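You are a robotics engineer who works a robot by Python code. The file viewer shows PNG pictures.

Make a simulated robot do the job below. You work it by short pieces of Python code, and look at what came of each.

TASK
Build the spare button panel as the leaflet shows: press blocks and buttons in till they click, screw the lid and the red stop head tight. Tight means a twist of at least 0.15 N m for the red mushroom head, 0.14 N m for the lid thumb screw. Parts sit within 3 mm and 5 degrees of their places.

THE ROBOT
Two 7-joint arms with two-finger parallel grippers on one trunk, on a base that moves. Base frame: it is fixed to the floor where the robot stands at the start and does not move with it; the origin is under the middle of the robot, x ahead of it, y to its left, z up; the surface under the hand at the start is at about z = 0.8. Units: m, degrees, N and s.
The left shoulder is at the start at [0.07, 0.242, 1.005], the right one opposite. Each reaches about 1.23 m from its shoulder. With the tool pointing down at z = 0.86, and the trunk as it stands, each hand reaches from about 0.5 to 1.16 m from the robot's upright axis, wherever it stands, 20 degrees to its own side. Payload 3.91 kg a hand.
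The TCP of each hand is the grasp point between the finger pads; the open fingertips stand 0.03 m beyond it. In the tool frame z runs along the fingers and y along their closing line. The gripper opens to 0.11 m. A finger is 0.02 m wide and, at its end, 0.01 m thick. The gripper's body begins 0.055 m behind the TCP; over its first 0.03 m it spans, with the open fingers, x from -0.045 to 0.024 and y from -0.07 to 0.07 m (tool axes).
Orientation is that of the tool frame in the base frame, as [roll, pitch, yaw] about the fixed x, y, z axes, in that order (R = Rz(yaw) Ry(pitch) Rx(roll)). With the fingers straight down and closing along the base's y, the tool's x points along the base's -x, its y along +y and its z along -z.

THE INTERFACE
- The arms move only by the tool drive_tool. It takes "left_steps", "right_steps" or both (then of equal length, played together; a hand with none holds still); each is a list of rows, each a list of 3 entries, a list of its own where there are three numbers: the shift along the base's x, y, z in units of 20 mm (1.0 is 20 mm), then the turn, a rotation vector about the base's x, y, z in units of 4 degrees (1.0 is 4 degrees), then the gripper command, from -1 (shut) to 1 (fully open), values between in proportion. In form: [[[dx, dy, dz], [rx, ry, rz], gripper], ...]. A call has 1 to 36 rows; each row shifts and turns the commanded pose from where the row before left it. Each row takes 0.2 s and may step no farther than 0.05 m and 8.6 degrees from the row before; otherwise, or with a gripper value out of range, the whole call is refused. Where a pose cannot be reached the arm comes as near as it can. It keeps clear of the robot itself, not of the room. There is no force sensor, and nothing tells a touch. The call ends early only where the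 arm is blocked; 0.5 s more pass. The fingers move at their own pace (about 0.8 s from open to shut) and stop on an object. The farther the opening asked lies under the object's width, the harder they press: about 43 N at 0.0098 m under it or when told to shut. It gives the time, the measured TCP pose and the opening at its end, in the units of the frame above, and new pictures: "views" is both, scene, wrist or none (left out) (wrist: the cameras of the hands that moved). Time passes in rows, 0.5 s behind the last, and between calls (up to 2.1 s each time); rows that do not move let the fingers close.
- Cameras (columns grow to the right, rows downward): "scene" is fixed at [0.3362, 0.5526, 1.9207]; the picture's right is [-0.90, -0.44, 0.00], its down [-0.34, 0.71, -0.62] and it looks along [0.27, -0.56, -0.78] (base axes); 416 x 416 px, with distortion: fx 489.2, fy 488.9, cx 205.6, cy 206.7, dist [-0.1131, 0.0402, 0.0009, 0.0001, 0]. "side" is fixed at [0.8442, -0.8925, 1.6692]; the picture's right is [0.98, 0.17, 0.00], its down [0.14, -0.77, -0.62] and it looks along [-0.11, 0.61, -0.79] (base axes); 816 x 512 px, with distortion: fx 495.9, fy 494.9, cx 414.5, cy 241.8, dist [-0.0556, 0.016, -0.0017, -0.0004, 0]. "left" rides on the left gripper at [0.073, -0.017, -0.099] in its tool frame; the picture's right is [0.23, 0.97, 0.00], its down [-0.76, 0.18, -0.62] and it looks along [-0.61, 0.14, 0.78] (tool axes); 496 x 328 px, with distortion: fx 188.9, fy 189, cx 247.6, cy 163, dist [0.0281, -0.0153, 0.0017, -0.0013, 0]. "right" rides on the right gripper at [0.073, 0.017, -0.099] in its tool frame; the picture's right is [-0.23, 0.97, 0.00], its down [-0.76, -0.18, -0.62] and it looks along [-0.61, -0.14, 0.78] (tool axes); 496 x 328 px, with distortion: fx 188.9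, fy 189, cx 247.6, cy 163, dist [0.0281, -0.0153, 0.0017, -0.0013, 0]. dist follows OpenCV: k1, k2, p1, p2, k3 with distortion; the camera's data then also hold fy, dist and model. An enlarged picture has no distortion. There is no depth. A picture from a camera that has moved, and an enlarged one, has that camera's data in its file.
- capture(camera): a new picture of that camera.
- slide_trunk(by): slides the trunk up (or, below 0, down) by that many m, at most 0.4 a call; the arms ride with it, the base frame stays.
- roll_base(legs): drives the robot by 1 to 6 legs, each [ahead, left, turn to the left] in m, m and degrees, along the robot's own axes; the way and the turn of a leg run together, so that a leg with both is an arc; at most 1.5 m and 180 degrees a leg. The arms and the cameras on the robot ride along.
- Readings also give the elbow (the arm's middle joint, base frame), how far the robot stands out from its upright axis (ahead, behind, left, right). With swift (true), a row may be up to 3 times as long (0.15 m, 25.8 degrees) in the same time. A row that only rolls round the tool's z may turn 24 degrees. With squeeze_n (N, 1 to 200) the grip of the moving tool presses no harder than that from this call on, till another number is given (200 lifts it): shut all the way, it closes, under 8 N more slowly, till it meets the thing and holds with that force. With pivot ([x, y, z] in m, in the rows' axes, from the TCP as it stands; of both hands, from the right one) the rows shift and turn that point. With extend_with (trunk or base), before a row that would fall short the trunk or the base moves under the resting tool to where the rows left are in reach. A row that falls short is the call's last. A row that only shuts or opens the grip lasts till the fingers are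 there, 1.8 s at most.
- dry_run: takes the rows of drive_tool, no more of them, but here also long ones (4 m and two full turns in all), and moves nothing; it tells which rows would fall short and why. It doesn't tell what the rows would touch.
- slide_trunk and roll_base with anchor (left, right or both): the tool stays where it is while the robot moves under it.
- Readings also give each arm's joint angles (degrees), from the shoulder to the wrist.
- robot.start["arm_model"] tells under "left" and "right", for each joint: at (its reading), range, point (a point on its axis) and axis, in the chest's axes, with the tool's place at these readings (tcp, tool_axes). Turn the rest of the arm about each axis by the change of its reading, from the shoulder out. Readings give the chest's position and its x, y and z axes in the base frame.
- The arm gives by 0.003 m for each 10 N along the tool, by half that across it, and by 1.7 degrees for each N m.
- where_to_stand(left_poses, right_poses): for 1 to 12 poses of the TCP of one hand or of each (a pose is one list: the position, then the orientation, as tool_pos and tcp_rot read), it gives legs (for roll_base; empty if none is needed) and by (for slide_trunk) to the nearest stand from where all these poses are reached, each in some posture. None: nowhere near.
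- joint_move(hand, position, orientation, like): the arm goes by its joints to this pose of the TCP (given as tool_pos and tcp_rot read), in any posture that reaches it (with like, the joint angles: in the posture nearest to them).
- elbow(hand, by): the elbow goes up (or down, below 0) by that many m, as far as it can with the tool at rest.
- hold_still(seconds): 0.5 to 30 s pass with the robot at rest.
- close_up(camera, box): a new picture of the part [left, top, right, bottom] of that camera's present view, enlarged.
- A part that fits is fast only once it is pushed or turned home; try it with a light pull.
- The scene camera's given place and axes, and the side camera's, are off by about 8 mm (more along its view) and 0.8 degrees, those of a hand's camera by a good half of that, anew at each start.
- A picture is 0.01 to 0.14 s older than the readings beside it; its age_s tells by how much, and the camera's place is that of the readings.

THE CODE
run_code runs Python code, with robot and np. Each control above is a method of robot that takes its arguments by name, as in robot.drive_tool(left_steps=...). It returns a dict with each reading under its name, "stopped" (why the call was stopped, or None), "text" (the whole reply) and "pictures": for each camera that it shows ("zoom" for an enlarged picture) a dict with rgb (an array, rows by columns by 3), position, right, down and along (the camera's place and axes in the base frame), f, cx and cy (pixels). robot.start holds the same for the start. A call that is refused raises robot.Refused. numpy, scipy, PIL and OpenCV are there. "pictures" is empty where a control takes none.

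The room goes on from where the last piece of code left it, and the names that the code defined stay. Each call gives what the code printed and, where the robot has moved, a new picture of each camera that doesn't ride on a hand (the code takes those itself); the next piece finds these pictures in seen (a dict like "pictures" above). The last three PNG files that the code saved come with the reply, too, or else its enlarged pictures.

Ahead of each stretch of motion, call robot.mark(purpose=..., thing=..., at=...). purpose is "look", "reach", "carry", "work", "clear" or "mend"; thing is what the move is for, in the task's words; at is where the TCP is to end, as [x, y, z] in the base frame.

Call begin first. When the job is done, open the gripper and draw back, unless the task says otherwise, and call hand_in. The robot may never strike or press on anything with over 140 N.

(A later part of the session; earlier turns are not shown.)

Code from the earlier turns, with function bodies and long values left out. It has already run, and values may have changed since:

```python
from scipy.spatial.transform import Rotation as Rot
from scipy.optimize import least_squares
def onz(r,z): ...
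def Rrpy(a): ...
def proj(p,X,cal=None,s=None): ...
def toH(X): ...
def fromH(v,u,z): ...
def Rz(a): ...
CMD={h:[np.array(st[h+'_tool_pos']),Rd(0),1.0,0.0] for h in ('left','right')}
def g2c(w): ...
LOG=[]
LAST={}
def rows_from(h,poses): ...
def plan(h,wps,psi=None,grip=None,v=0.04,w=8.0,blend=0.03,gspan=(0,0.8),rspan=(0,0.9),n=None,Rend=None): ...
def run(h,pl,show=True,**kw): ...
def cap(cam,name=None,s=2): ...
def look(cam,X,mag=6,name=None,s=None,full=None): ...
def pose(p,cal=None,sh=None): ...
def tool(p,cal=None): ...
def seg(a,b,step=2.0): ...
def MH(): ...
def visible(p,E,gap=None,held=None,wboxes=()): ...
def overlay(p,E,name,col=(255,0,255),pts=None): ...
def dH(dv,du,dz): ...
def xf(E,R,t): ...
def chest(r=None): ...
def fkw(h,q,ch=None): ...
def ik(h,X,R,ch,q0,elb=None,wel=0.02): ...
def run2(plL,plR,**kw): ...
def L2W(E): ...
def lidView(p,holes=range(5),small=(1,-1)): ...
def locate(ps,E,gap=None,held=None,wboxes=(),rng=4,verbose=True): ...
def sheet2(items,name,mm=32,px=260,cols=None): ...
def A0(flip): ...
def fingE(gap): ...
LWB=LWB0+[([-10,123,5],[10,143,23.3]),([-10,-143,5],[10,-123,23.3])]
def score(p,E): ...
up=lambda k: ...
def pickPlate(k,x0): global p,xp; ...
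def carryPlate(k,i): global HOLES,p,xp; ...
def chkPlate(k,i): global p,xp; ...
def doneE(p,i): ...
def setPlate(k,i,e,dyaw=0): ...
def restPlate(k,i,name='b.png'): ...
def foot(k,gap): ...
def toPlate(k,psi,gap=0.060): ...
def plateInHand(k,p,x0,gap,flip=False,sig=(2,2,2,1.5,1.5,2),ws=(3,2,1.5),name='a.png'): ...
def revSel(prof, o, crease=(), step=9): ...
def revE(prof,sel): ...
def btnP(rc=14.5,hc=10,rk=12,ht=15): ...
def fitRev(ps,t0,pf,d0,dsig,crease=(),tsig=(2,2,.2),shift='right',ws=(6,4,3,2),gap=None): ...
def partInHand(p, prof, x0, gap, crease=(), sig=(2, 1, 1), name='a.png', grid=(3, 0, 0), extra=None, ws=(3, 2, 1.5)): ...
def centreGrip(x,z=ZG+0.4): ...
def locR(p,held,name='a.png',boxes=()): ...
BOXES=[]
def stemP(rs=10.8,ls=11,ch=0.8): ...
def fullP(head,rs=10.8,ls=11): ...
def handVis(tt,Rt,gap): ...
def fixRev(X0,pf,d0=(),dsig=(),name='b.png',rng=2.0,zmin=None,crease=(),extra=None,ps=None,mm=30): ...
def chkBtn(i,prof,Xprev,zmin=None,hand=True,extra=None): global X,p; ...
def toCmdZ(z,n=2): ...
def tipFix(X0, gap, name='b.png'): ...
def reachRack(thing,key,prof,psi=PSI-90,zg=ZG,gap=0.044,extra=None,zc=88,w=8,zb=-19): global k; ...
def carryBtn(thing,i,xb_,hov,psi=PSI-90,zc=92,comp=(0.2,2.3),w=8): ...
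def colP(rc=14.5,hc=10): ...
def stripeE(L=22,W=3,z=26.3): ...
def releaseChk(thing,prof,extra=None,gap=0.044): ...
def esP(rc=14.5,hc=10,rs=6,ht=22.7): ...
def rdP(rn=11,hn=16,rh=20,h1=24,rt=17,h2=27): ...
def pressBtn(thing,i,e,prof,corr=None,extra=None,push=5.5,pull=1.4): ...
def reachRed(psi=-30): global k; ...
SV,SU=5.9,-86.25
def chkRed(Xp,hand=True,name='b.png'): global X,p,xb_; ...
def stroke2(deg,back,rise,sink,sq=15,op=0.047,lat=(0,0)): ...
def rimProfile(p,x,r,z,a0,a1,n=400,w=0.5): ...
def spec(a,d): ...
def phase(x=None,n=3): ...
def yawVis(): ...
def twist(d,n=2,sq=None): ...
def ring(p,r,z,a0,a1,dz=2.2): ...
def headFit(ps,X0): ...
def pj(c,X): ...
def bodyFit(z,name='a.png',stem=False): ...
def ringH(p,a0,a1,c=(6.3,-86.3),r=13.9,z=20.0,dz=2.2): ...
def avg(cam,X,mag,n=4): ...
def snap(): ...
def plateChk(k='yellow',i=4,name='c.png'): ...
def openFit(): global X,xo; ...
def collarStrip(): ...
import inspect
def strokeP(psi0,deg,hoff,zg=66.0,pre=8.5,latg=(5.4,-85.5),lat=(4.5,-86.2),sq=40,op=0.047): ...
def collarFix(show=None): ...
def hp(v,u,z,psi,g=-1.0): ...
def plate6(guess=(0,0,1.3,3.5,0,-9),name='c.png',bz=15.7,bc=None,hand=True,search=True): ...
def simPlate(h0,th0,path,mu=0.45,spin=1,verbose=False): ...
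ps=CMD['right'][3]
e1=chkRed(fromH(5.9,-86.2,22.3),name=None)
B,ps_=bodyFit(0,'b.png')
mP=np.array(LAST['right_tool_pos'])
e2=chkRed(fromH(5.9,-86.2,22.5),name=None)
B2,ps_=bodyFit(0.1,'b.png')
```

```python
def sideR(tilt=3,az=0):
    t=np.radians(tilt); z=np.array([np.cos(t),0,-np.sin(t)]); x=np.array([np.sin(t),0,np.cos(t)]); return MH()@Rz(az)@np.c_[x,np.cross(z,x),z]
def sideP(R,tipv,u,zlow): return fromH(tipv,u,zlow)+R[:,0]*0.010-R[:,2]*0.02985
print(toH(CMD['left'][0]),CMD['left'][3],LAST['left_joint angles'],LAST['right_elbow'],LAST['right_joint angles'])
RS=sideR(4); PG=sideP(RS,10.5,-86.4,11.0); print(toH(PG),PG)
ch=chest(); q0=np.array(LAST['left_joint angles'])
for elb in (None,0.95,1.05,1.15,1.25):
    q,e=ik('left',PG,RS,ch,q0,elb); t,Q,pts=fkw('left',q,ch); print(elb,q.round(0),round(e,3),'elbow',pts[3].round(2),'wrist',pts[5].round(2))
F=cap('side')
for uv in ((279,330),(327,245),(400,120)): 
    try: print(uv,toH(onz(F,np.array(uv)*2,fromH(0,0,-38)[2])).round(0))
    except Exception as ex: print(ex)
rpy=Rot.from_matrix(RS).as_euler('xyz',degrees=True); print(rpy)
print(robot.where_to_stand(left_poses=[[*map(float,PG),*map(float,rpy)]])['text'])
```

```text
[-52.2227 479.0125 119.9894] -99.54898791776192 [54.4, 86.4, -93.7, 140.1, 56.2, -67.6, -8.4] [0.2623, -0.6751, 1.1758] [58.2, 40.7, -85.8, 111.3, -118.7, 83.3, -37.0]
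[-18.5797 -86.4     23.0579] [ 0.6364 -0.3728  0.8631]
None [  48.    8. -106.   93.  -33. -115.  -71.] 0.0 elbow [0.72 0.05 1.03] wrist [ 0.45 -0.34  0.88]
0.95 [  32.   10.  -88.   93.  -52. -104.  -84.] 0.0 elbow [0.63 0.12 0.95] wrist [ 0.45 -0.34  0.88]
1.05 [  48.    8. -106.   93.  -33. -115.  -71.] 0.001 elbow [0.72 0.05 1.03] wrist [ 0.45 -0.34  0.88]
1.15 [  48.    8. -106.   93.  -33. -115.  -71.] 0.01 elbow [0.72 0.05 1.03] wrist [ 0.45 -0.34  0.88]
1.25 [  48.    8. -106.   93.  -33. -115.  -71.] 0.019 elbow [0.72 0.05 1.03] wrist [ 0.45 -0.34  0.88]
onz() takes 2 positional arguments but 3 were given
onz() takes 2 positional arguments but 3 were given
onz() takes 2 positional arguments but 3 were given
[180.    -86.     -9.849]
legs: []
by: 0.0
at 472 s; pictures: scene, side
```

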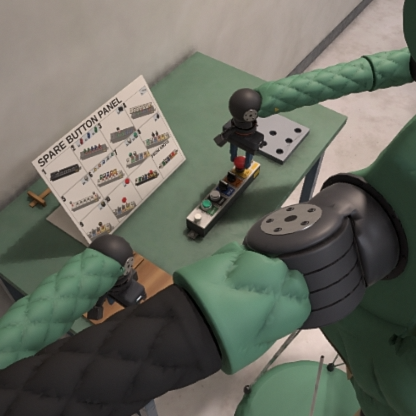

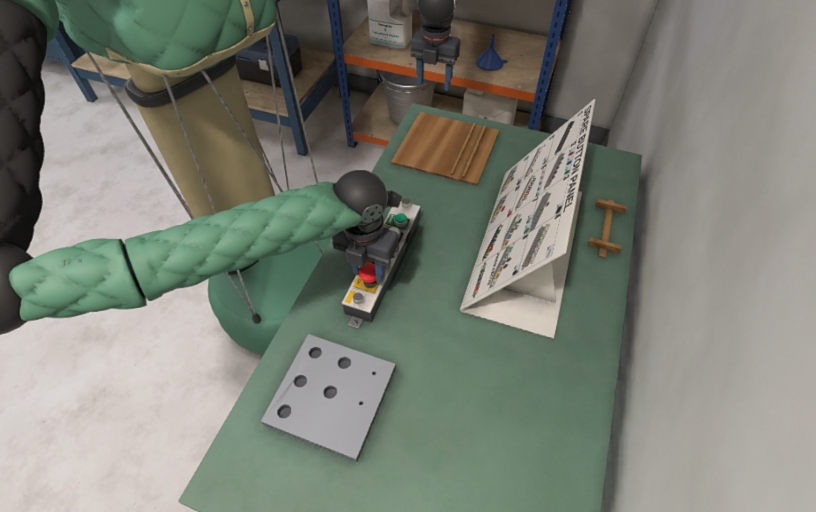

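```python
from scipy.spatial.transform import Slerp
def planR(h,wps,R1,grip=None,v=0.04,blend=0.05,rspan=(0,0.8),n=None):
    poses,psi=plan(h,wps,grip=grip,v=v,blend=blend,n=n); N=len(poses); S=Slerp([0,1],Rot.from_matrix(np.array([CMD[h][1],R1]))); out=[]
    for i,(p,_,g) in enumerate(poses):
        t=np.clip(((i+1)/N-rspan[0])/(rspan[1]-rspan[0]),0,1); a=0.25;k=1/(1-a); f=k*t*t/(2*a) if t<a else (1-k*(1-t)**2/(2*a) if t>1-a else k*(t-a/2))
        out.append((p,S([min(1,f)]).as_matrix()[0],g))
    return out,psi
PRE=PG-RS[:,2]*0.045+[0,0,0.004]
plL=planR('left',[fromH(-85,250,115),fromH(-95,-60,45),PRE],RS,grip=0.036,v=0.038,blend=[0.1,0.05],rspan=(0,0.85),n=27)
rows=rows_from('left',plL[0]); print(len(rows),max(np.linalg.norm(r[0])*20 for r in rows),max(np.linalg.norm(r[1])*4 for r in rows))
full=plL[0]+[(PG-RS[:,2]*0.02,RS,g2c(.036)),(PG,RS,g2c(.036)),(PG+[0,0,0.04],RS,g2c(.036))]
d=robot.dry_run(left_steps=rows_from('left',full)); print(d['text'])
q=q0.copy(); Rr=fkw('right',LAST['right_joint angles'],ch)[2]
for i,(p,R,g) in enumerate(full):
    q,e=ik('left',p,R,ch,q); t,Q,pts=fkw('left',q,ch)
    if i%3==0 or i>25: print(i,toH(p).round(0),q.round(0),round(e,2),'elbow',pts[3].round(2),'wrist',pts[5].round(2),'d axis',round(np.hypot(*(pts[5][:2]-[0.168,0.037])),2))
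def bp(F,uv,z):
    o=pose(F)[1]; s=least_squares(lambda a:proj(F,fromH(a[0],a[1],z),None,1)-np.array(uv,float),[0,0]); return s.x.round(0)
for uv in ((279,330),(327,245),(400,120),(181,500)): print(uv,bp(F,uv,-38))
```

```text
27 28.989053790314948 6.849645149438877
left hand would fall short: row 17, 18, 19, 20 (row 17: joint 3, 6 at its end (1 is at the shoulder); short by 0.026 m and 7.0 degrees; another posture of the arm reaches the last pose; with extend_with the robot looks for a place from which the rows are in reach)
0 [-53. 477. 120.] [ 54.  85. -94. 140.  56. -69.  -8.] 0.0 elbow [0.68 0.64 1.35] wrist [0.7  0.19 1.15] d axis 0.55
3 [-57. 445. 119.] [ 54.  79. -95. 142.  48. -78.  -5.] 0.0 elbow [0.71 0.61 1.32] wrist [0.67 0.14 1.15] d axis 0.51
6 [-67. 375. 118.] [ 55.  64. -98. 143.  34. -98.  -2.] 0.0 elbow [0.78 0.51 1.24] wrist [0.6  0.06 1.13] d axis 0.44
9 [-78. 289. 114.] [  63.   45. -112.  140.   28. -115.   -0.] 0.0 elbow [0.84 0.34 1.21] wrist [ 0.53 -0.03  1.1 ] d axis 0.37
12 [-86. 203. 103.] [  83.   15. -137.  132.   43. -115.   16.] 0.0 elbow [0.86 0.05 1.32] wrist [ 0.47 -0.11  1.06] d axis 0.34
15 [-89. 118.  85.] [  88.   -7. -147.  122.   51. -115.   15.] 0.0 elbow [ 0.77 -0.13  1.36] wrist [ 0.43 -0.17  0.99] d axis 0.33
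18 [-92.  33.  66.] [  88.  -15. -147.  113.   48. -115.   -2.] 3.74 elbow [ 0.72 -0.18  1.35] wrist [ 0.41 -0.24  0.97] d axis 0.37
21 [-91. -45.  47.] [  85.  -19. -147.  103.   41. -115.  -15.] 4.09 elbow [ 0.69 -0.21  1.33] wrist [ 0.4  -0.3   0.93] d axis 0.41
24 [-70. -81.  33.] [  82.  -19. -147.   97.   36. -115.  -20.] 2.65 elbow [ 0.68 -0.2   1.3 ] wrist [ 0.41 -0.33  0.9 ] d axis 0.44
26 [-63. -86.  30.] [  81.  -19. -147.   96.   35. -115.  -21.] 2.31 elbow [ 0.68 -0.2   1.3 ] wrist [ 0.41 -0.34  0.9 ] d axis 0.45
27 [-39. -86.  24.] [  80.  -17. -147.   94.   31. -115.  -23.] 1.49 elbow [ 0.7  -0.19  1.29] wrist [ 0.44 -0.34  0.89] d axis 0.46
28 [-19. -86.  23.] [  80.  -15. -147.   93.   29. -115.  -24.] 0.75 elbow [ 0.7  -0.18  1.28] wrist [ 0.45 -0.34  0.88] d axis 0.47
29 [-19. -86.  63.] [  85.  -17. -147.   97.   34. -115.  -22.] 0.64 elbow [ 0.7  -0.19  1.33] wrist [ 0.45 -0.34  0.92] d axis 0.47
(279, 330) [-136. -224.]
(327, 245) [-140.    1.]
(400, 120) [-143.  470.]
(181, 500) [-135. -555.]
at 472 s; pictures: scene, side
```

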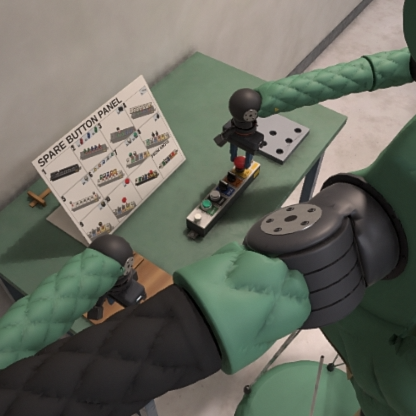

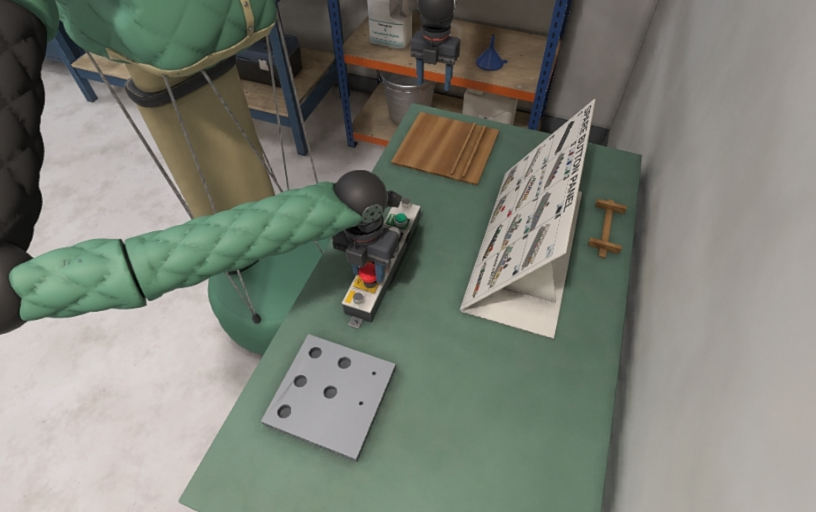

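```python
PRE2=fromH(-85,-70,45)
qP,e=ik('left',PRE2,RS,ch,np.array([35,10,-90,93,-50,-105,-82.]),0.95); print(qP.round(0),e)
for elb in (0.9,0.93,0.96,1.0):
    q,e=ik('left',PRE,RS,ch,qP,elb); t,Q,pts=fkw('left',q,ch); print(elb,q.round(0),round(e,3),'elbow',pts[3].round(2))
t0,Q0,_=fkw('left',q0,ch)
for f in np.linspace(0,1,11):
    q=q0+(qP-q0)*f; t,Q,pts=fkw('left',q,ch); print(round(f,1),toH(t).round(0),'z',(MH().T@Q[:,2]).round(2),'x',(MH().T@Q[:,0]).round(2),'elbow',toH(pts[3]).round(0),'wr',toH(pts[5]).round(0))
```

```text
[  33.   10.  -93.   99.  -52. -112.  -86.] 2.1272382249532656e-07
0.9 [ 20.   8. -77.  95. -65. -98. -92.] 0.0 elbow [0.54 0.15 0.9 ]
0.93 [  28.    9.  -86.   95.  -56. -105.  -87.] 0.0 elbow [0.6  0.13 0.93]
0.96 [  35.    9.  -94.   95.  -49. -111.  -83.] 0.0 elbow [0.64 0.1  0.96]
1.0 [  40.    8. -100.   95.  -43. -115.  -78.] 0.001 elbow [0.67 0.08 0.99]
0.0 [-53. 482. 123.] z [ 0.01 -0.01 -1.  ] x [-0.01  1.   -0.01] elbow [-156.  929.  518.] wr [-55. 484. 313.]
0.1 [-16. 455.  85.] z [ 0.13  0.06 -0.99] x [0.24 0.97 0.1 ] elbow [-111.  896.  473.] wr [-41. 443. 272.]
0.2 [ 16. 417.  50.] z [ 0.27  0.11 -0.96] x [0.43 0.87 0.22] elbow [-73. 857. 426.] wr [-36. 397. 232.]
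0.3 [ 41. 369.  22.] z [ 0.42  0.12 -0.9 ] x [0.57 0.74 0.36] elbow [-45. 812. 377.] wr [-38. 346. 193.]
0.4 [ 56. 313.  -0.] z [ 0.56  0.11 -0.82] x [0.63 0.59 0.51] elbow [-25. 761. 328.] wr [-49. 292. 156.]
0.5 [ 61. 250. -15.] z [ 0.68  0.08 -0.73] x [0.63 0.43 0.64] elbow [-16. 706. 281.] wr [-69. 234. 124.]
0.6 [ 54. 183. -21.] z [ 0.79  0.05 -0.61] x [0.57 0.29 0.76] elbow [-16. 648. 236.] wr [-96. 174.  96.]
0.7 [ 35. 116. -17.] z [ 0.88  0.01 -0.48] x [0.47 0.18 0.86] elbow [-26. 587. 196.] wr [-131.  113.   75.]
0.8 [ 5. 49. -5.] z [ 0.94 -0.01 -0.35] x [0.35 0.1  0.93] elbow [-44. 524. 160.] wr [-174.   51.   61.]
0.9 [-36. -13.  16.] z [ 0.98 -0.02 -0.21] x [0.21 0.04 0.98] elbow [-71. 461. 131.] wr [-222.  -10.   55.]
1.0 [-85. -70.  45.] z [ 1.   -0.   -0.07] x [0.07 0.   1.  ] elbow [-105.  398.  110.] wr [-275.  -70.   58.]
at 472 s; pictures: none, as the robot has not moved
```

```python
def pathQ(qs,N):
    qs=np.array(qs); s=np.r_[0,np.cumsum(np.linalg.norm(np.diff(qs,axis=0),axis=1))]; s/=s[-1]
    from scipy.interpolate import CubicSpline
    cs=CubicSpline(s,qs,bc_type='natural'); a=0.2;k=1/(1-a); out=[]
    for i in range(1,N+1):
        t=i/N; f=k*t*t/(2*a) if t<a else (1-k*(1-t)**2/(2*a) if t>1-a else k*(t-a/2)); q=cs(f); t_,Q,pts=fkw('left',q,ch); out.append((t_,Q,g2c(0.06+(0.036-0.06)*min(1,t*1.5)),q))
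    return out
def simIK(poses,q,pr=3):
    for i,P in enumerate(poses):
        q,e=ik('left',P[0],P[1],ch,q); t,Q,pts=fkw('left',q,ch)
        if i%pr==0 or i==len(poses)-1: print('  ',i,toH(P[0]).round(0),q.round(0),round(e,2),'elbow',toH(pts[3]).round(0))
qE,_=ik('left',PRE,RS,ch,qP,0.95)
for name,mids in (('A',[(0.5,(-20,250,95)),(0.85,(-70,-20,60))]),):
    qs=[q0]
    for f,X in mids:
        qi=q0+(qP-q0)*f; _,Q,_=fkw('left',qi,ch); q,e=ik('left',fromH(*X),Q,ch,qi); qs.append(q); print(q.round(0),e)
    qs.append(qE); P=pathQ(qs,28); poses=[p[:3] for p in P]
    for p in P[::3]: print(toH(p[0]).round(0),p[3].round(0))
    ext=[(PG-RS[:,2]*0.02,RS,g2c(.036)),(PG,RS,g2c(.036)),(PG+[0,0,0.04],RS,g2c(.036))]
    print(robot.dry_run(left_steps=rows_from('left',poses+ext))['text']); simIK(poses+ext,q0)
```

```text
[  45.   49.  -92.  136.    4. -105.  -47.] 4.51741033121623e-07
[  37.   17.  -93.  109.  -37. -113.  -80.] 2.46897275337393e-07
[-53. 481. 122.] [ 54.  86. -94. 140.  56. -68.  -9.]
[-46. 462. 114.] [ 53.  82. -93. 140.  49. -73. -13.]
[-32. 414. 103.] [ 51.  73. -93. 140.  36. -84. -23.]
[-20. 347.  99.] [ 48.  63. -92. 139.  21. -94. -33.]
[-19. 268.  96.] [  45.   52.  -92.  136.    7. -103.  -45.]
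[-32. 176.  89.] [  43.   40.  -93.  131.   -8. -110.  -58.]
[-54.  78.  79.] [  40.   28.  -94.  122.  -22. -113.  -70.]
[-70. -12.  62.] [  37.   17.  -94.  111.  -36. -113.  -79.]
[-66. -70.  39.] [  34.   11.  -92.   99.  -48. -110.  -83.]
[-63. -86.  30.] [  33.    9.  -91.   95.  -52. -109.  -84.]
every row is in reach
   0 [-53. 481. 122.] [ 54.  86. -94. 140.  56. -68.  -9.] 0.0 elbow [-155.  928.  517.]
   3 [-46. 462. 114.] [ 54.  82. -95. 140.  49. -73. -13.] 0.0 elbow [-127.  910.  493.]
   6 [-32. 414. 103.] [ 55.  73. -97. 140.  36. -83. -21.] 0.0 elbow [-73. 863. 446.]
   9 [-20. 347.  99.] [  56.   62. -101.  139.   22.  -93.  -29.] 0.0 elbow [-18. 795. 399.]
   12 [-19. 268.  96.] [  58.   50. -106.  136.   11. -102.  -36.] 0.0 elbow [ 31. 704. 357.]
   15 [-32. 176.  89.] [  60.   37. -111.  131.    3. -110.  -42.] 0.0 elbow [ 67. 587. 323.]
   18 [-54.  78.  79.] [  45.   27.  -99.  122.  -17. -115.  -65.] 0.0 elbow [  4. 524. 208.]
   21 [-70. -12.  62.] [  40.   17.  -97.  111.  -33. -115.  -76.] 0.0 elbow [-41. 443. 156.]
   24 [-66. -70.  39.] [  40.   11.  -99.   99.  -40. -115.  -78.] 0.0 elbow [-55. 382. 149.]
   27 [-63. -86.  30.] [  40.    8. -100.   95.  -43. -115.  -78.] 0.0 elbow [-59. 363. 148.]
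   30 [-19. -86.  63.] [  43.   10.  -98.   97.  -40. -113.  -80.] 0.0 elbow [-32. 373. 169.]
at 472 s; pictures: scene, side
```

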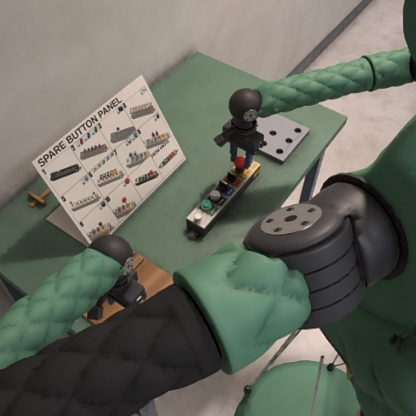

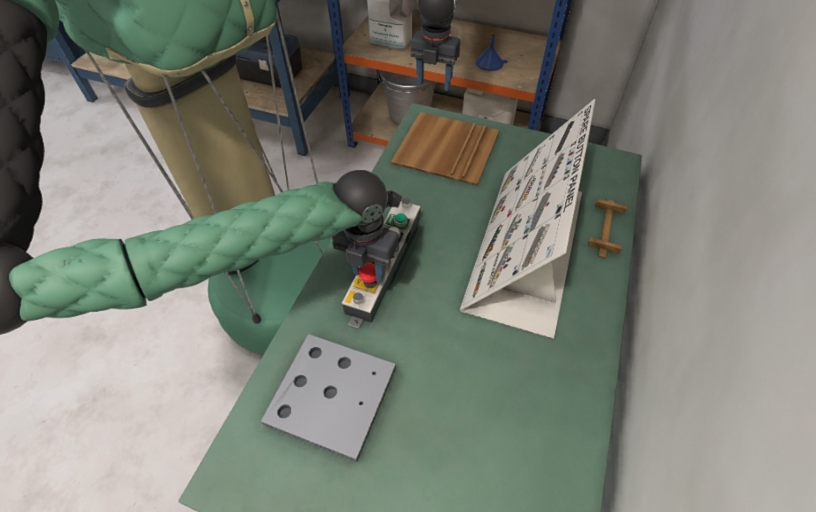

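```python
robot.mark(purpose='mend',thing='stop body',at=[float(x) for x in PG])
psR=CMD['right'][3]; PA=poses
r=run2((PA[:22],CMD['left'][3]),([hp(5.8,-84.6,z,psR) for z in (66,64.8,64.2)],psR))
print(r['left_joint angles'],toH(np.array(r['left_elbow'])).round(0))
```

```text
left t=477.9 pos=[ 0.6016 -0.2925  0.9008] d(mm)=[ 2.9 -1.3 -1.4] drot=[-0.04 -0.03  0.1 ] gap=0.0364 stop=None
right t=477.9 pos=[ 0.6608 -0.3782  0.9057] d(mm)=[ 0.1 -2.3  1.5] drot=[0.22 0.06 0.  ] gap=0.0379 stop=None
[40.9, 17.7, -97.6, 111.8, -32.3, -116.0, -75.2] [-35. 442. 165.]
at 478 s; pictures: scene, side
```

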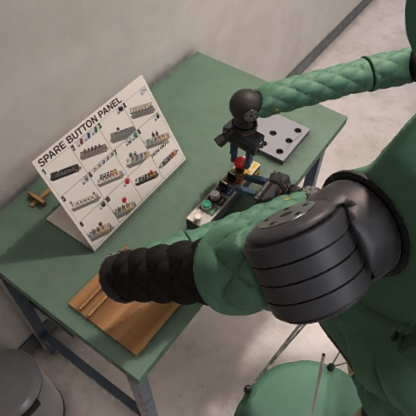

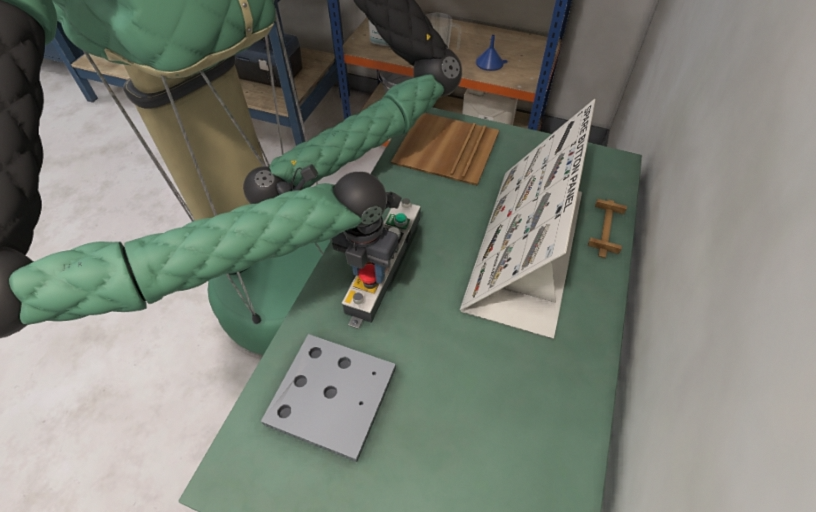

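```python
rest=PA[22:]; t=robot.dry_run(left_steps=rows_from('left',rest))['text']; print(t); assert 'every row' in t
r=run('left',(rest,CMD['left'][3])); print(r['left_joint angles'],toH(np.array(r['left_elbow'])).round(0),toH(CMD['left'][0]))
F=cap('left'); qL=look('left',fromH(-10,-86,18),2.2,name='a.png',full=F)
look('scene',fromH(-20,-86,20),6,name='b.png',full=cap('scene')); look('side',fromH(-20,-86,20),7,name='c.png',full=cap('side'))
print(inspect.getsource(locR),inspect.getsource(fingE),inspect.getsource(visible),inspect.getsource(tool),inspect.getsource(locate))
```

```text
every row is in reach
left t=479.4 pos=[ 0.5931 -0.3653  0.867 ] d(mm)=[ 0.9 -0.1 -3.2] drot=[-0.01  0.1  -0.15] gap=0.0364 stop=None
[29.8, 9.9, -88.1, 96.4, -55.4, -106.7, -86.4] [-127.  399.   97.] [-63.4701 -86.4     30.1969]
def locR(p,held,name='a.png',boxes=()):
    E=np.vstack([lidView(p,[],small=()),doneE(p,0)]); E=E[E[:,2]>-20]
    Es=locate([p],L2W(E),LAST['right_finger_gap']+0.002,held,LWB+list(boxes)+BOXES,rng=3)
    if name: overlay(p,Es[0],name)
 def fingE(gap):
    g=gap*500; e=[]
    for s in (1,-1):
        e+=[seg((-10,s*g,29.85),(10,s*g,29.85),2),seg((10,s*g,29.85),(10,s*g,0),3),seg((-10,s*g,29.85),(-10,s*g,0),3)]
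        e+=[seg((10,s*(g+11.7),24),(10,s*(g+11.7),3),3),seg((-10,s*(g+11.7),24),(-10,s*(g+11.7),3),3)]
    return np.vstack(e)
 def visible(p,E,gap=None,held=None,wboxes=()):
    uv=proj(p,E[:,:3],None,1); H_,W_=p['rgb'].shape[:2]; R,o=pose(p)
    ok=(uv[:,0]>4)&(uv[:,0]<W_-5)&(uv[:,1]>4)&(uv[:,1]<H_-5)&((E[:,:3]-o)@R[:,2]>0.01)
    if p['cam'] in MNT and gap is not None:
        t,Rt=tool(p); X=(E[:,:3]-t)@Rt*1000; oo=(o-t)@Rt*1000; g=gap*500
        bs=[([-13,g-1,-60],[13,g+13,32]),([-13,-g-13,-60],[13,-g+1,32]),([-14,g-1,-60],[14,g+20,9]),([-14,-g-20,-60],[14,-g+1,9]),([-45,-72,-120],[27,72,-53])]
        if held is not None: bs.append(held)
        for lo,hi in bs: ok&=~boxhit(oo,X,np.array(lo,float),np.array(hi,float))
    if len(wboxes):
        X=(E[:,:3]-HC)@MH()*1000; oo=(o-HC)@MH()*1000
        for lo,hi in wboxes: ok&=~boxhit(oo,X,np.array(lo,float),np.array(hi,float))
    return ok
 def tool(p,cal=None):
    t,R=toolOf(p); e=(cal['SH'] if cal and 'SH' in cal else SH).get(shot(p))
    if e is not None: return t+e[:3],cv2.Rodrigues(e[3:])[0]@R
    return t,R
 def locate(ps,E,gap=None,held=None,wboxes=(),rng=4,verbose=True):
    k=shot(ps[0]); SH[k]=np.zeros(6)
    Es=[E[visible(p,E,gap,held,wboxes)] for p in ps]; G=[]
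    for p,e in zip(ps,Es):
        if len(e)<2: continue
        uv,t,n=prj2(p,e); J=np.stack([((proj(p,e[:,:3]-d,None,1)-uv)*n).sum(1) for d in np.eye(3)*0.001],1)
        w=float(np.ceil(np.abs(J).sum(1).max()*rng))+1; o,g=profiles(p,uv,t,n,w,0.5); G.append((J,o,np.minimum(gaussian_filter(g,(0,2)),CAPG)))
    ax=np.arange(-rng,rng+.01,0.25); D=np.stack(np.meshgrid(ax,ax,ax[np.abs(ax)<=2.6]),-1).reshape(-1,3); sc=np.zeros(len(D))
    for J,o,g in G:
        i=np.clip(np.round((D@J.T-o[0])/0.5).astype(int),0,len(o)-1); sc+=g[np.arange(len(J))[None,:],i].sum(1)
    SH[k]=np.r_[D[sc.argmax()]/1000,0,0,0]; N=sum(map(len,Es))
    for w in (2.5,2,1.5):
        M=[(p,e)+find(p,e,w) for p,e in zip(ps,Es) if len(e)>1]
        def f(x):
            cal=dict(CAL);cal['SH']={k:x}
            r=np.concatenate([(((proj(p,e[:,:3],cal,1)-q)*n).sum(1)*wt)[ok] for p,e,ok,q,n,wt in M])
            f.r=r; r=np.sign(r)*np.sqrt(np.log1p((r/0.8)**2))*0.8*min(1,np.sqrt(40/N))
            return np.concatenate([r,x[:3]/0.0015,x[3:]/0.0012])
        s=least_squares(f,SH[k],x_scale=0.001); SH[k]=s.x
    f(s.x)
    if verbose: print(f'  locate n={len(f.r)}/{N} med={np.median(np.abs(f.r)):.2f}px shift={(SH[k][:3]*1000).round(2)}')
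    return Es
at 479 s; pictures: scene, side, a.png, b.png, c.png
```

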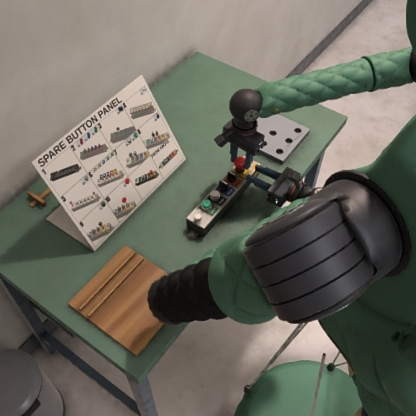

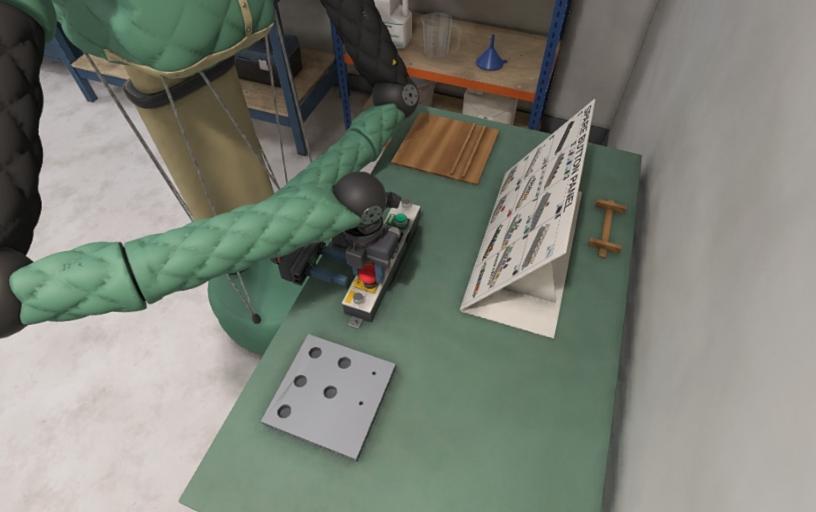

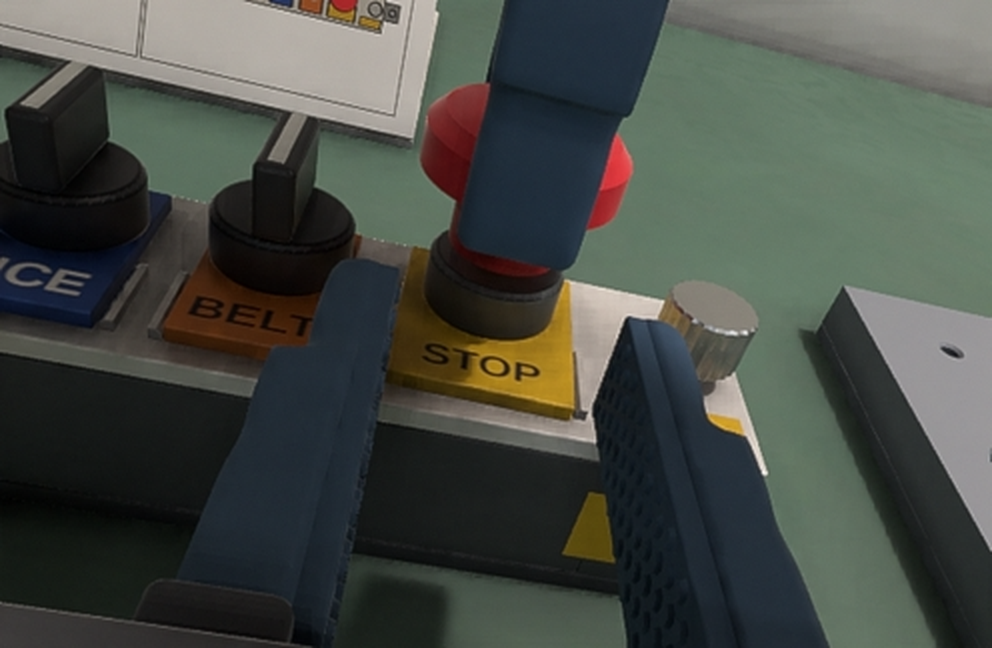

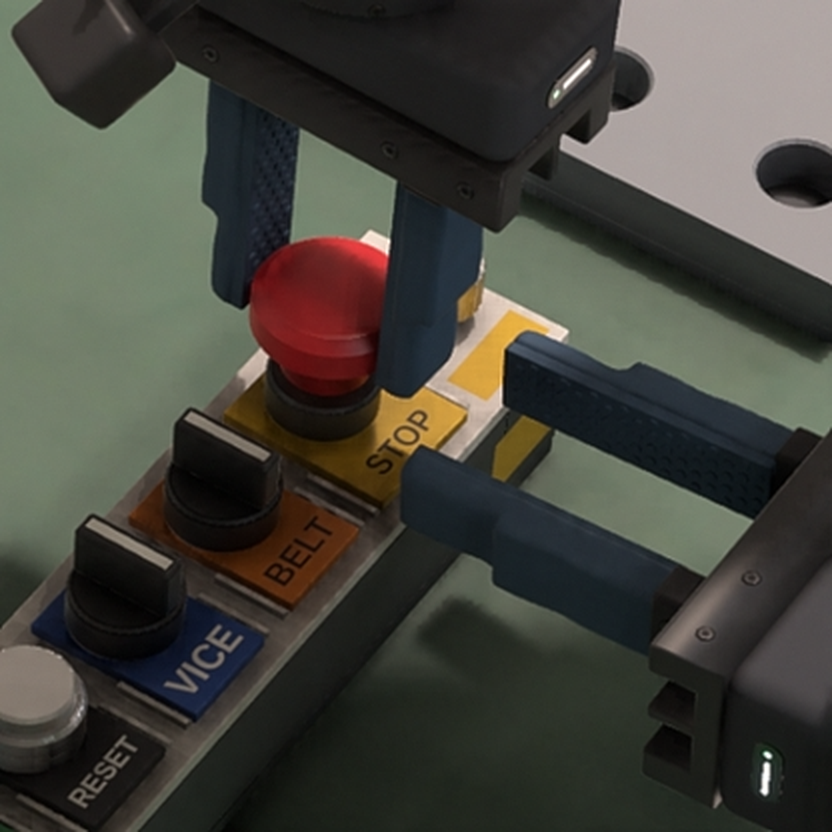

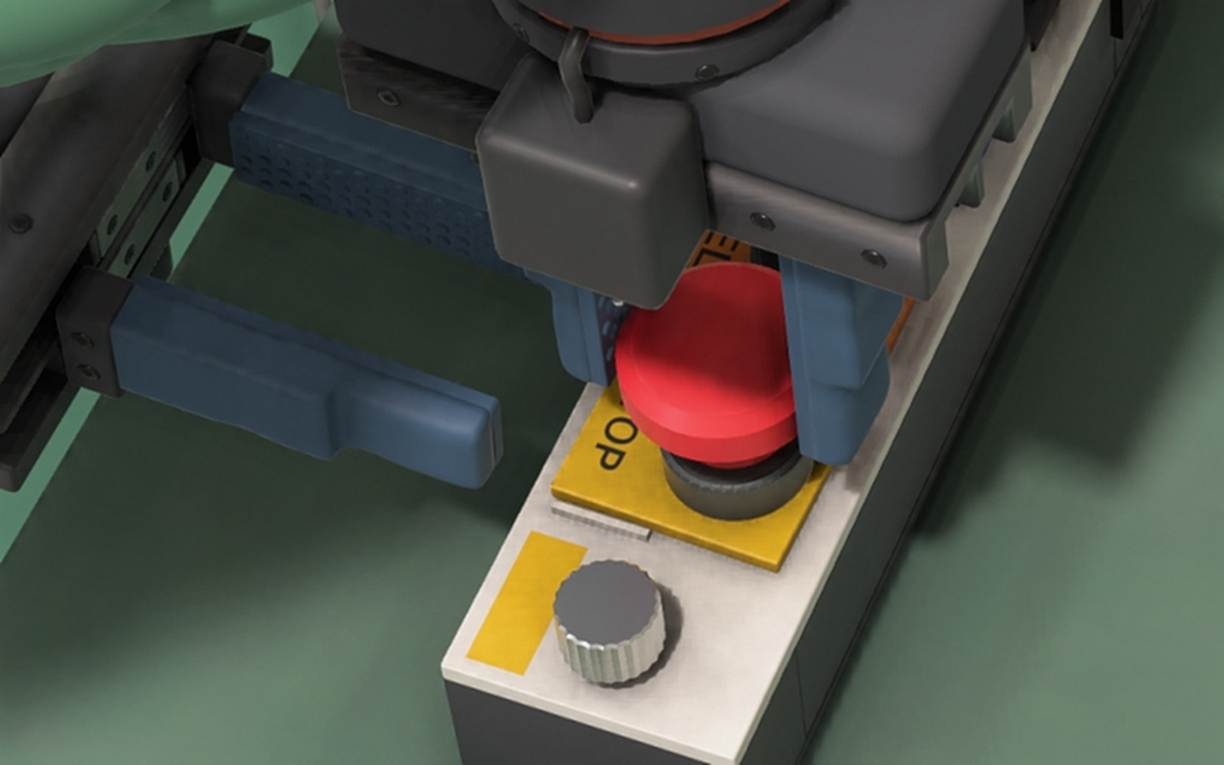

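```python
def leftFix(name='b.png',nameL='a.png'):
    gap=LAST['left_finger_gap']; F=cap('left'); p=look('left',fromH(-10,-60,5),1.7,full=F)
    E=np.vstack([lidView(p,[],small=()),doneE(p,0)]); E=E[E[:,2]>-20]
    Es=locate([p],L2W(E),gap+0.002,None,LWB+BOXES+[([-25,-108,9],[37,-64,130])],rng=4)
    if nameL: overlay(p,Es[0],nameL)
    t,R=tool(p); tip=toH(t+R@[-0.010,0,0.02985]); print('  hand cam: tool',toH(t).round(2),'-cmd',(toH(t)-toH(CMD['left'][0])).round(2),'tip low edge',tip.round(2),'z axis',(MH().T@R[:,2]).round(3))
    Rl=Rrpy(LAST['left_tcp_rot']); g=gap*500
    def fe(q):
        o=Rl.T@(pose(q)[1]-t)*1000; e=[]
        for s in (1,-1):
            if s*o[1]<g: e+=[seg((-7,s*g,29.85),(7,s*g,29.85),1.5),seg((10,s*g,26),(10,s*g,-10),2),seg((-10,s*g,26),(-10,s*g,-10),2)]
            else: e+=[seg((10,s*g,26),(10,s*g,-10),2),seg((10,s*(g+1),29.85),(10,s*(g+7),29.85),1.5)]
        return np.vstack(e)
    ps=[look(c,t+Rl@[0,0,0.015],9) for c in ('side','scene')]; hv=handVis(CMD['right'][0],CMD['right'][1],0.04)
    if name: sheet2([(q,t+Rl@[0,0,0.015],xf(fe(q),R,t)) for q in ps],name,42,360)
    return t,R
tL,RL=leftFix()
```

```text
locate n=111/113 med=0.22px shift=[-1.81 -1.14 -2.97]
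  hand cam: tool [-63.39 -86.68  27.81] -cmd [ 0.08 -0.28 -2.39] tip low edge [-34.32 -86.74  15.73] z axis [ 0.998 -0.002 -0.07 ]
at 479 s; pictures: a.png, b.png
```

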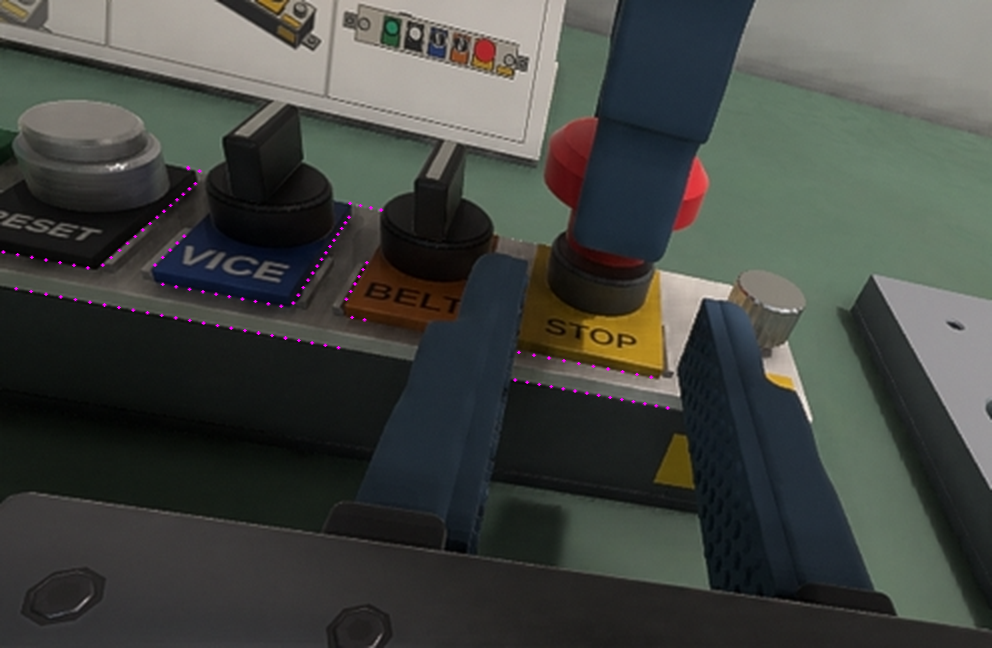

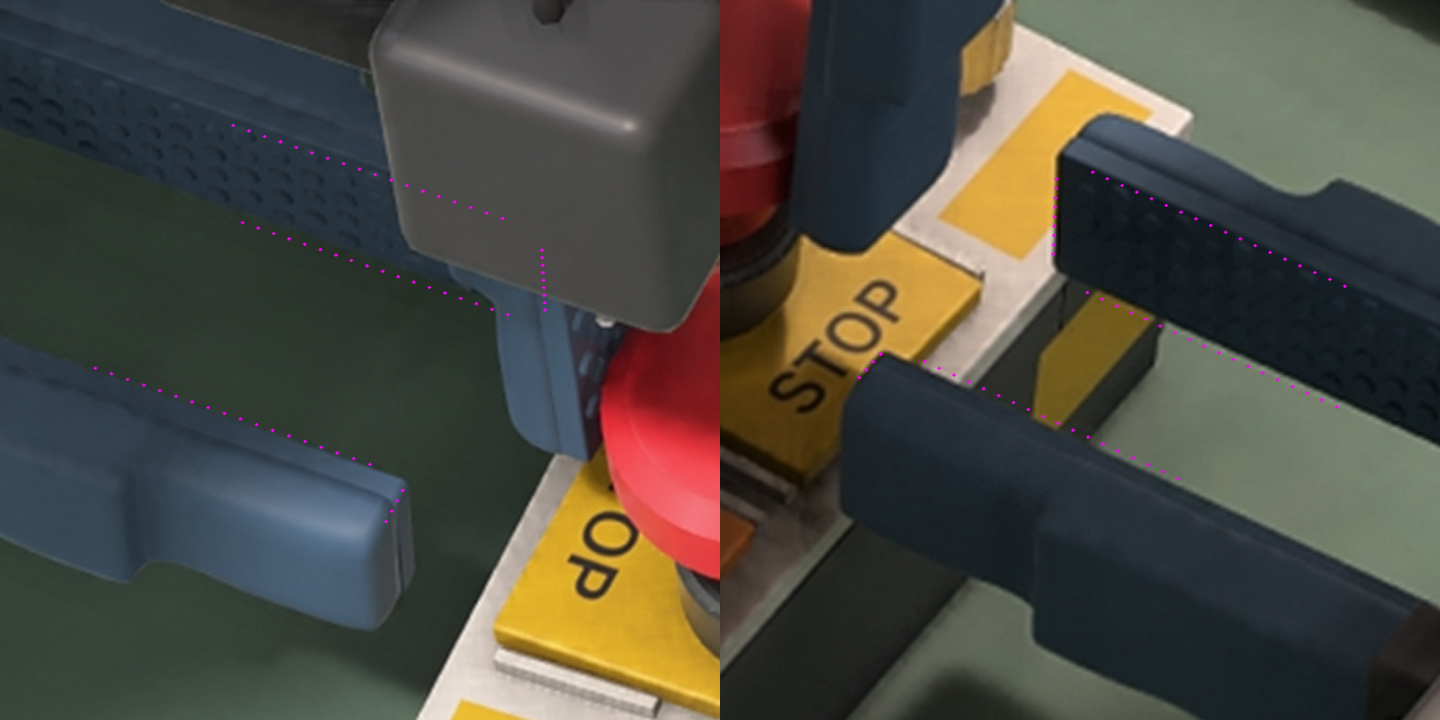

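```python
p0,R0_,g0,pl_=CMD['left']; D=dH(44.6,0.0,-3.9)
poses=[(p0+D*f,RS,g2c(0.0325)) for f in (0.08,0.28,0.52,0.74,0.9,0.98,1.0)]
t=robot.dry_run(left_steps=rows_from('left',poses))['text']; print(t); assert 'every row' in t
r=run('left',(poses,pl_)); print(r['left_joint angles'],toH(np.array(r['left_elbow'])).round(0))
tL,RL=leftFix()
```

```text
every row is in reach
left t=481.4 pos=[ 0.6384 -0.3728  0.8637] d(mm)=[ 2.3 -0.  -2.6] drot=[-0.28  0.04 -0.14] gap=0.0323 stop=None
[26.0, 10.5, -80.0, 94.4, -58.8, -98.7, -87.9] [-153.  414.   83.]
  locate n=49/61 med=0.30px shift=[-0.22 -0.43 -2.3 ]
  hand cam: tool [-17.86 -84.78  23.4 ] -cmd [ 1.01  1.62 -2.9 ] tip low edge [ 11.22 -84.89  11.33] z axis [ 0.998 -0.002 -0.07 ]
at 481 s; pictures: scene, side, a.png, b.png
```

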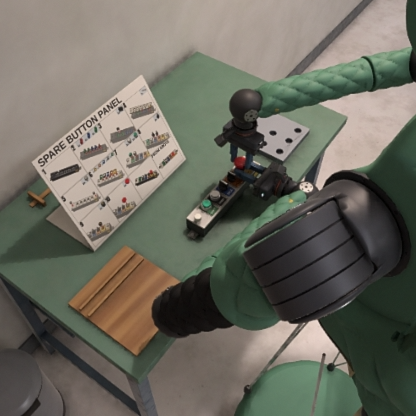

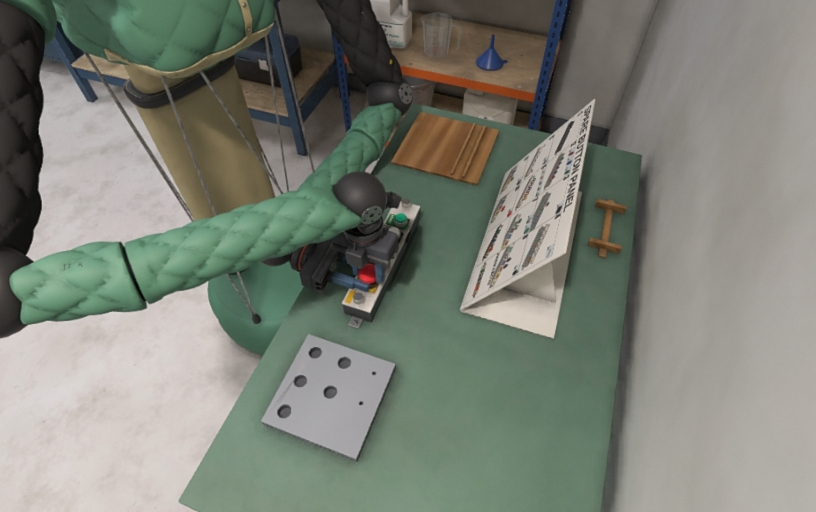

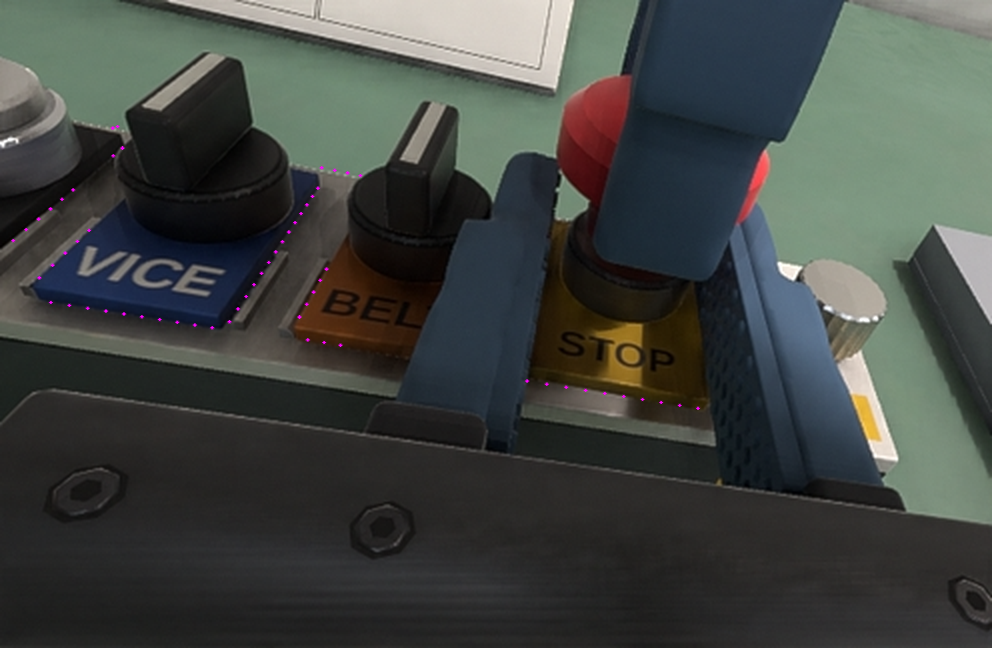

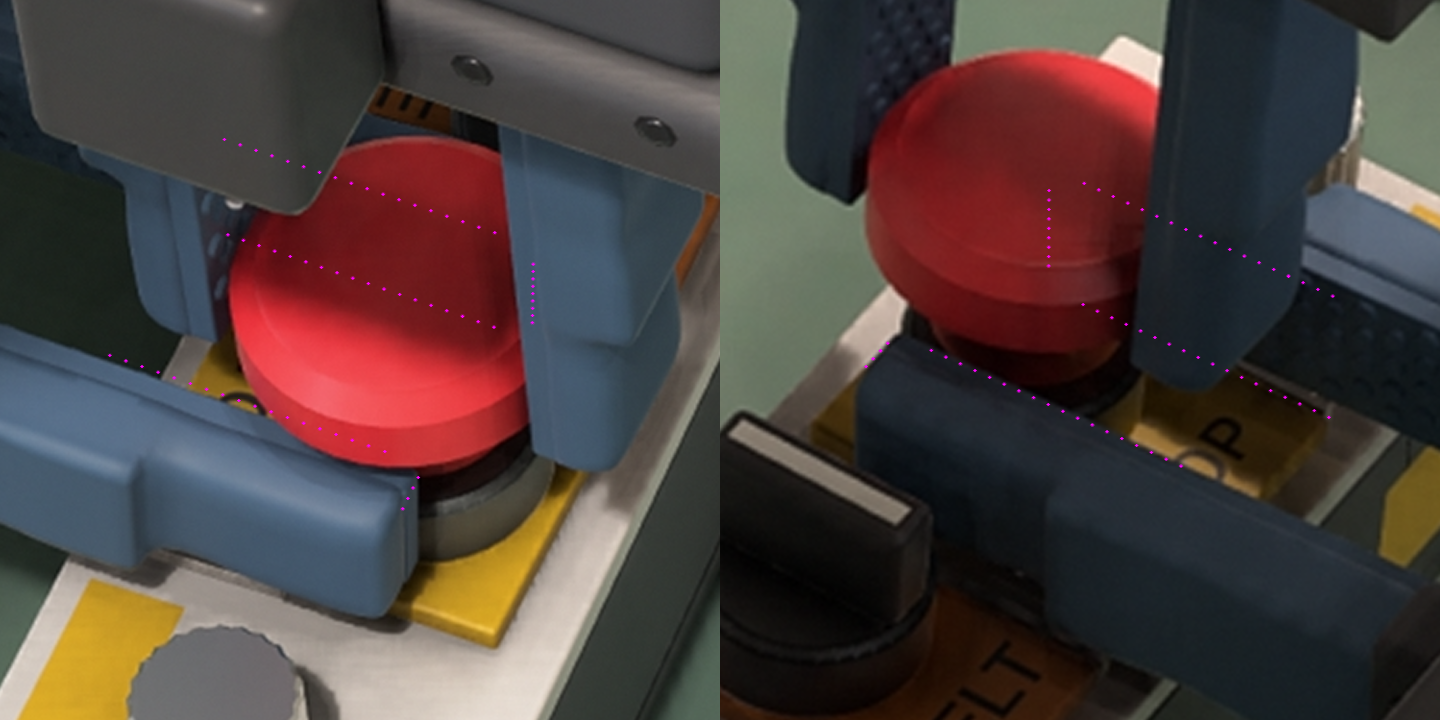

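```python
p0=CMD['left'][0]+dH(0,-1.2,0); pl_=CMD['left'][3]
robot.mark(purpose='work',thing='stop body',at=[float(x) for x in p0])
r=run('left',([(p0,RS,g2c(0.0325)),(p0,RS,-1.0)],pl_),squeeze_n=40); mA=(np.array(r['left_tool_pos']),np.array(r['right_tool_pos']))
r=run('left',([(p0+dH(0,0,-z),RS,-1.0) for z in (1.2,2.8,4.2,4.8)],pl_)); mB=(np.array(r['left_tool_pos']),np.array(r['right_tool_pos']))
print('left moved',(toH(mB[0])-toH(mA[0])).round(2),'right',toH(mA[1]).round(2),toH(mB[1]).round(2))
pGrip=p0.copy()
e1=chkRed(fromH(5.9,-86.2,22.3),name='c.png',hand=False); tL,RL=leftFix()
```

```text
left t=482.1 pos=[ 0.638  -0.3727  0.8646] d(mm)=[ 2.1  1.3 -1.7] drot=[-0.35  0.05  0.06] gap=0.0273 stop=None
left t=483.0 pos=[ 0.6379 -0.3727  0.8643] d(mm)=[2.  1.3 2.8] drot=[-0.42 -0.45  0.06] gap=0.0273 stop=None
left moved [-0.1  -0.02 -0.3 ] right [  7.31 -86.64  64.99] [  7.2  -86.56  64.99]
  fit n=118/128 med=0.17px
  part in tool [ 0.64 -0.1  42.92]
  fit n=172/198 med=0.24px
  fixed cams: at [  5.59 -86.39  22.73] dims []
  off [-0.31 -0.14  1.73] cmd z 0.28 lag (np.float64(0.1), np.float64(0.0))
  locate n=56/57 med=0.41px shift=[-1.27  0.81 -0.82]
  hand cam: tool [-18.54 -86.39  24.34] -cmd [0.33 1.21 2.84] tip low edge [ 10.66 -86.47  12.57] z axis [ 0.998 -0.    -0.06 ]
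at 483 s; pictures: scene, side, c.png, a.png, b.png
```

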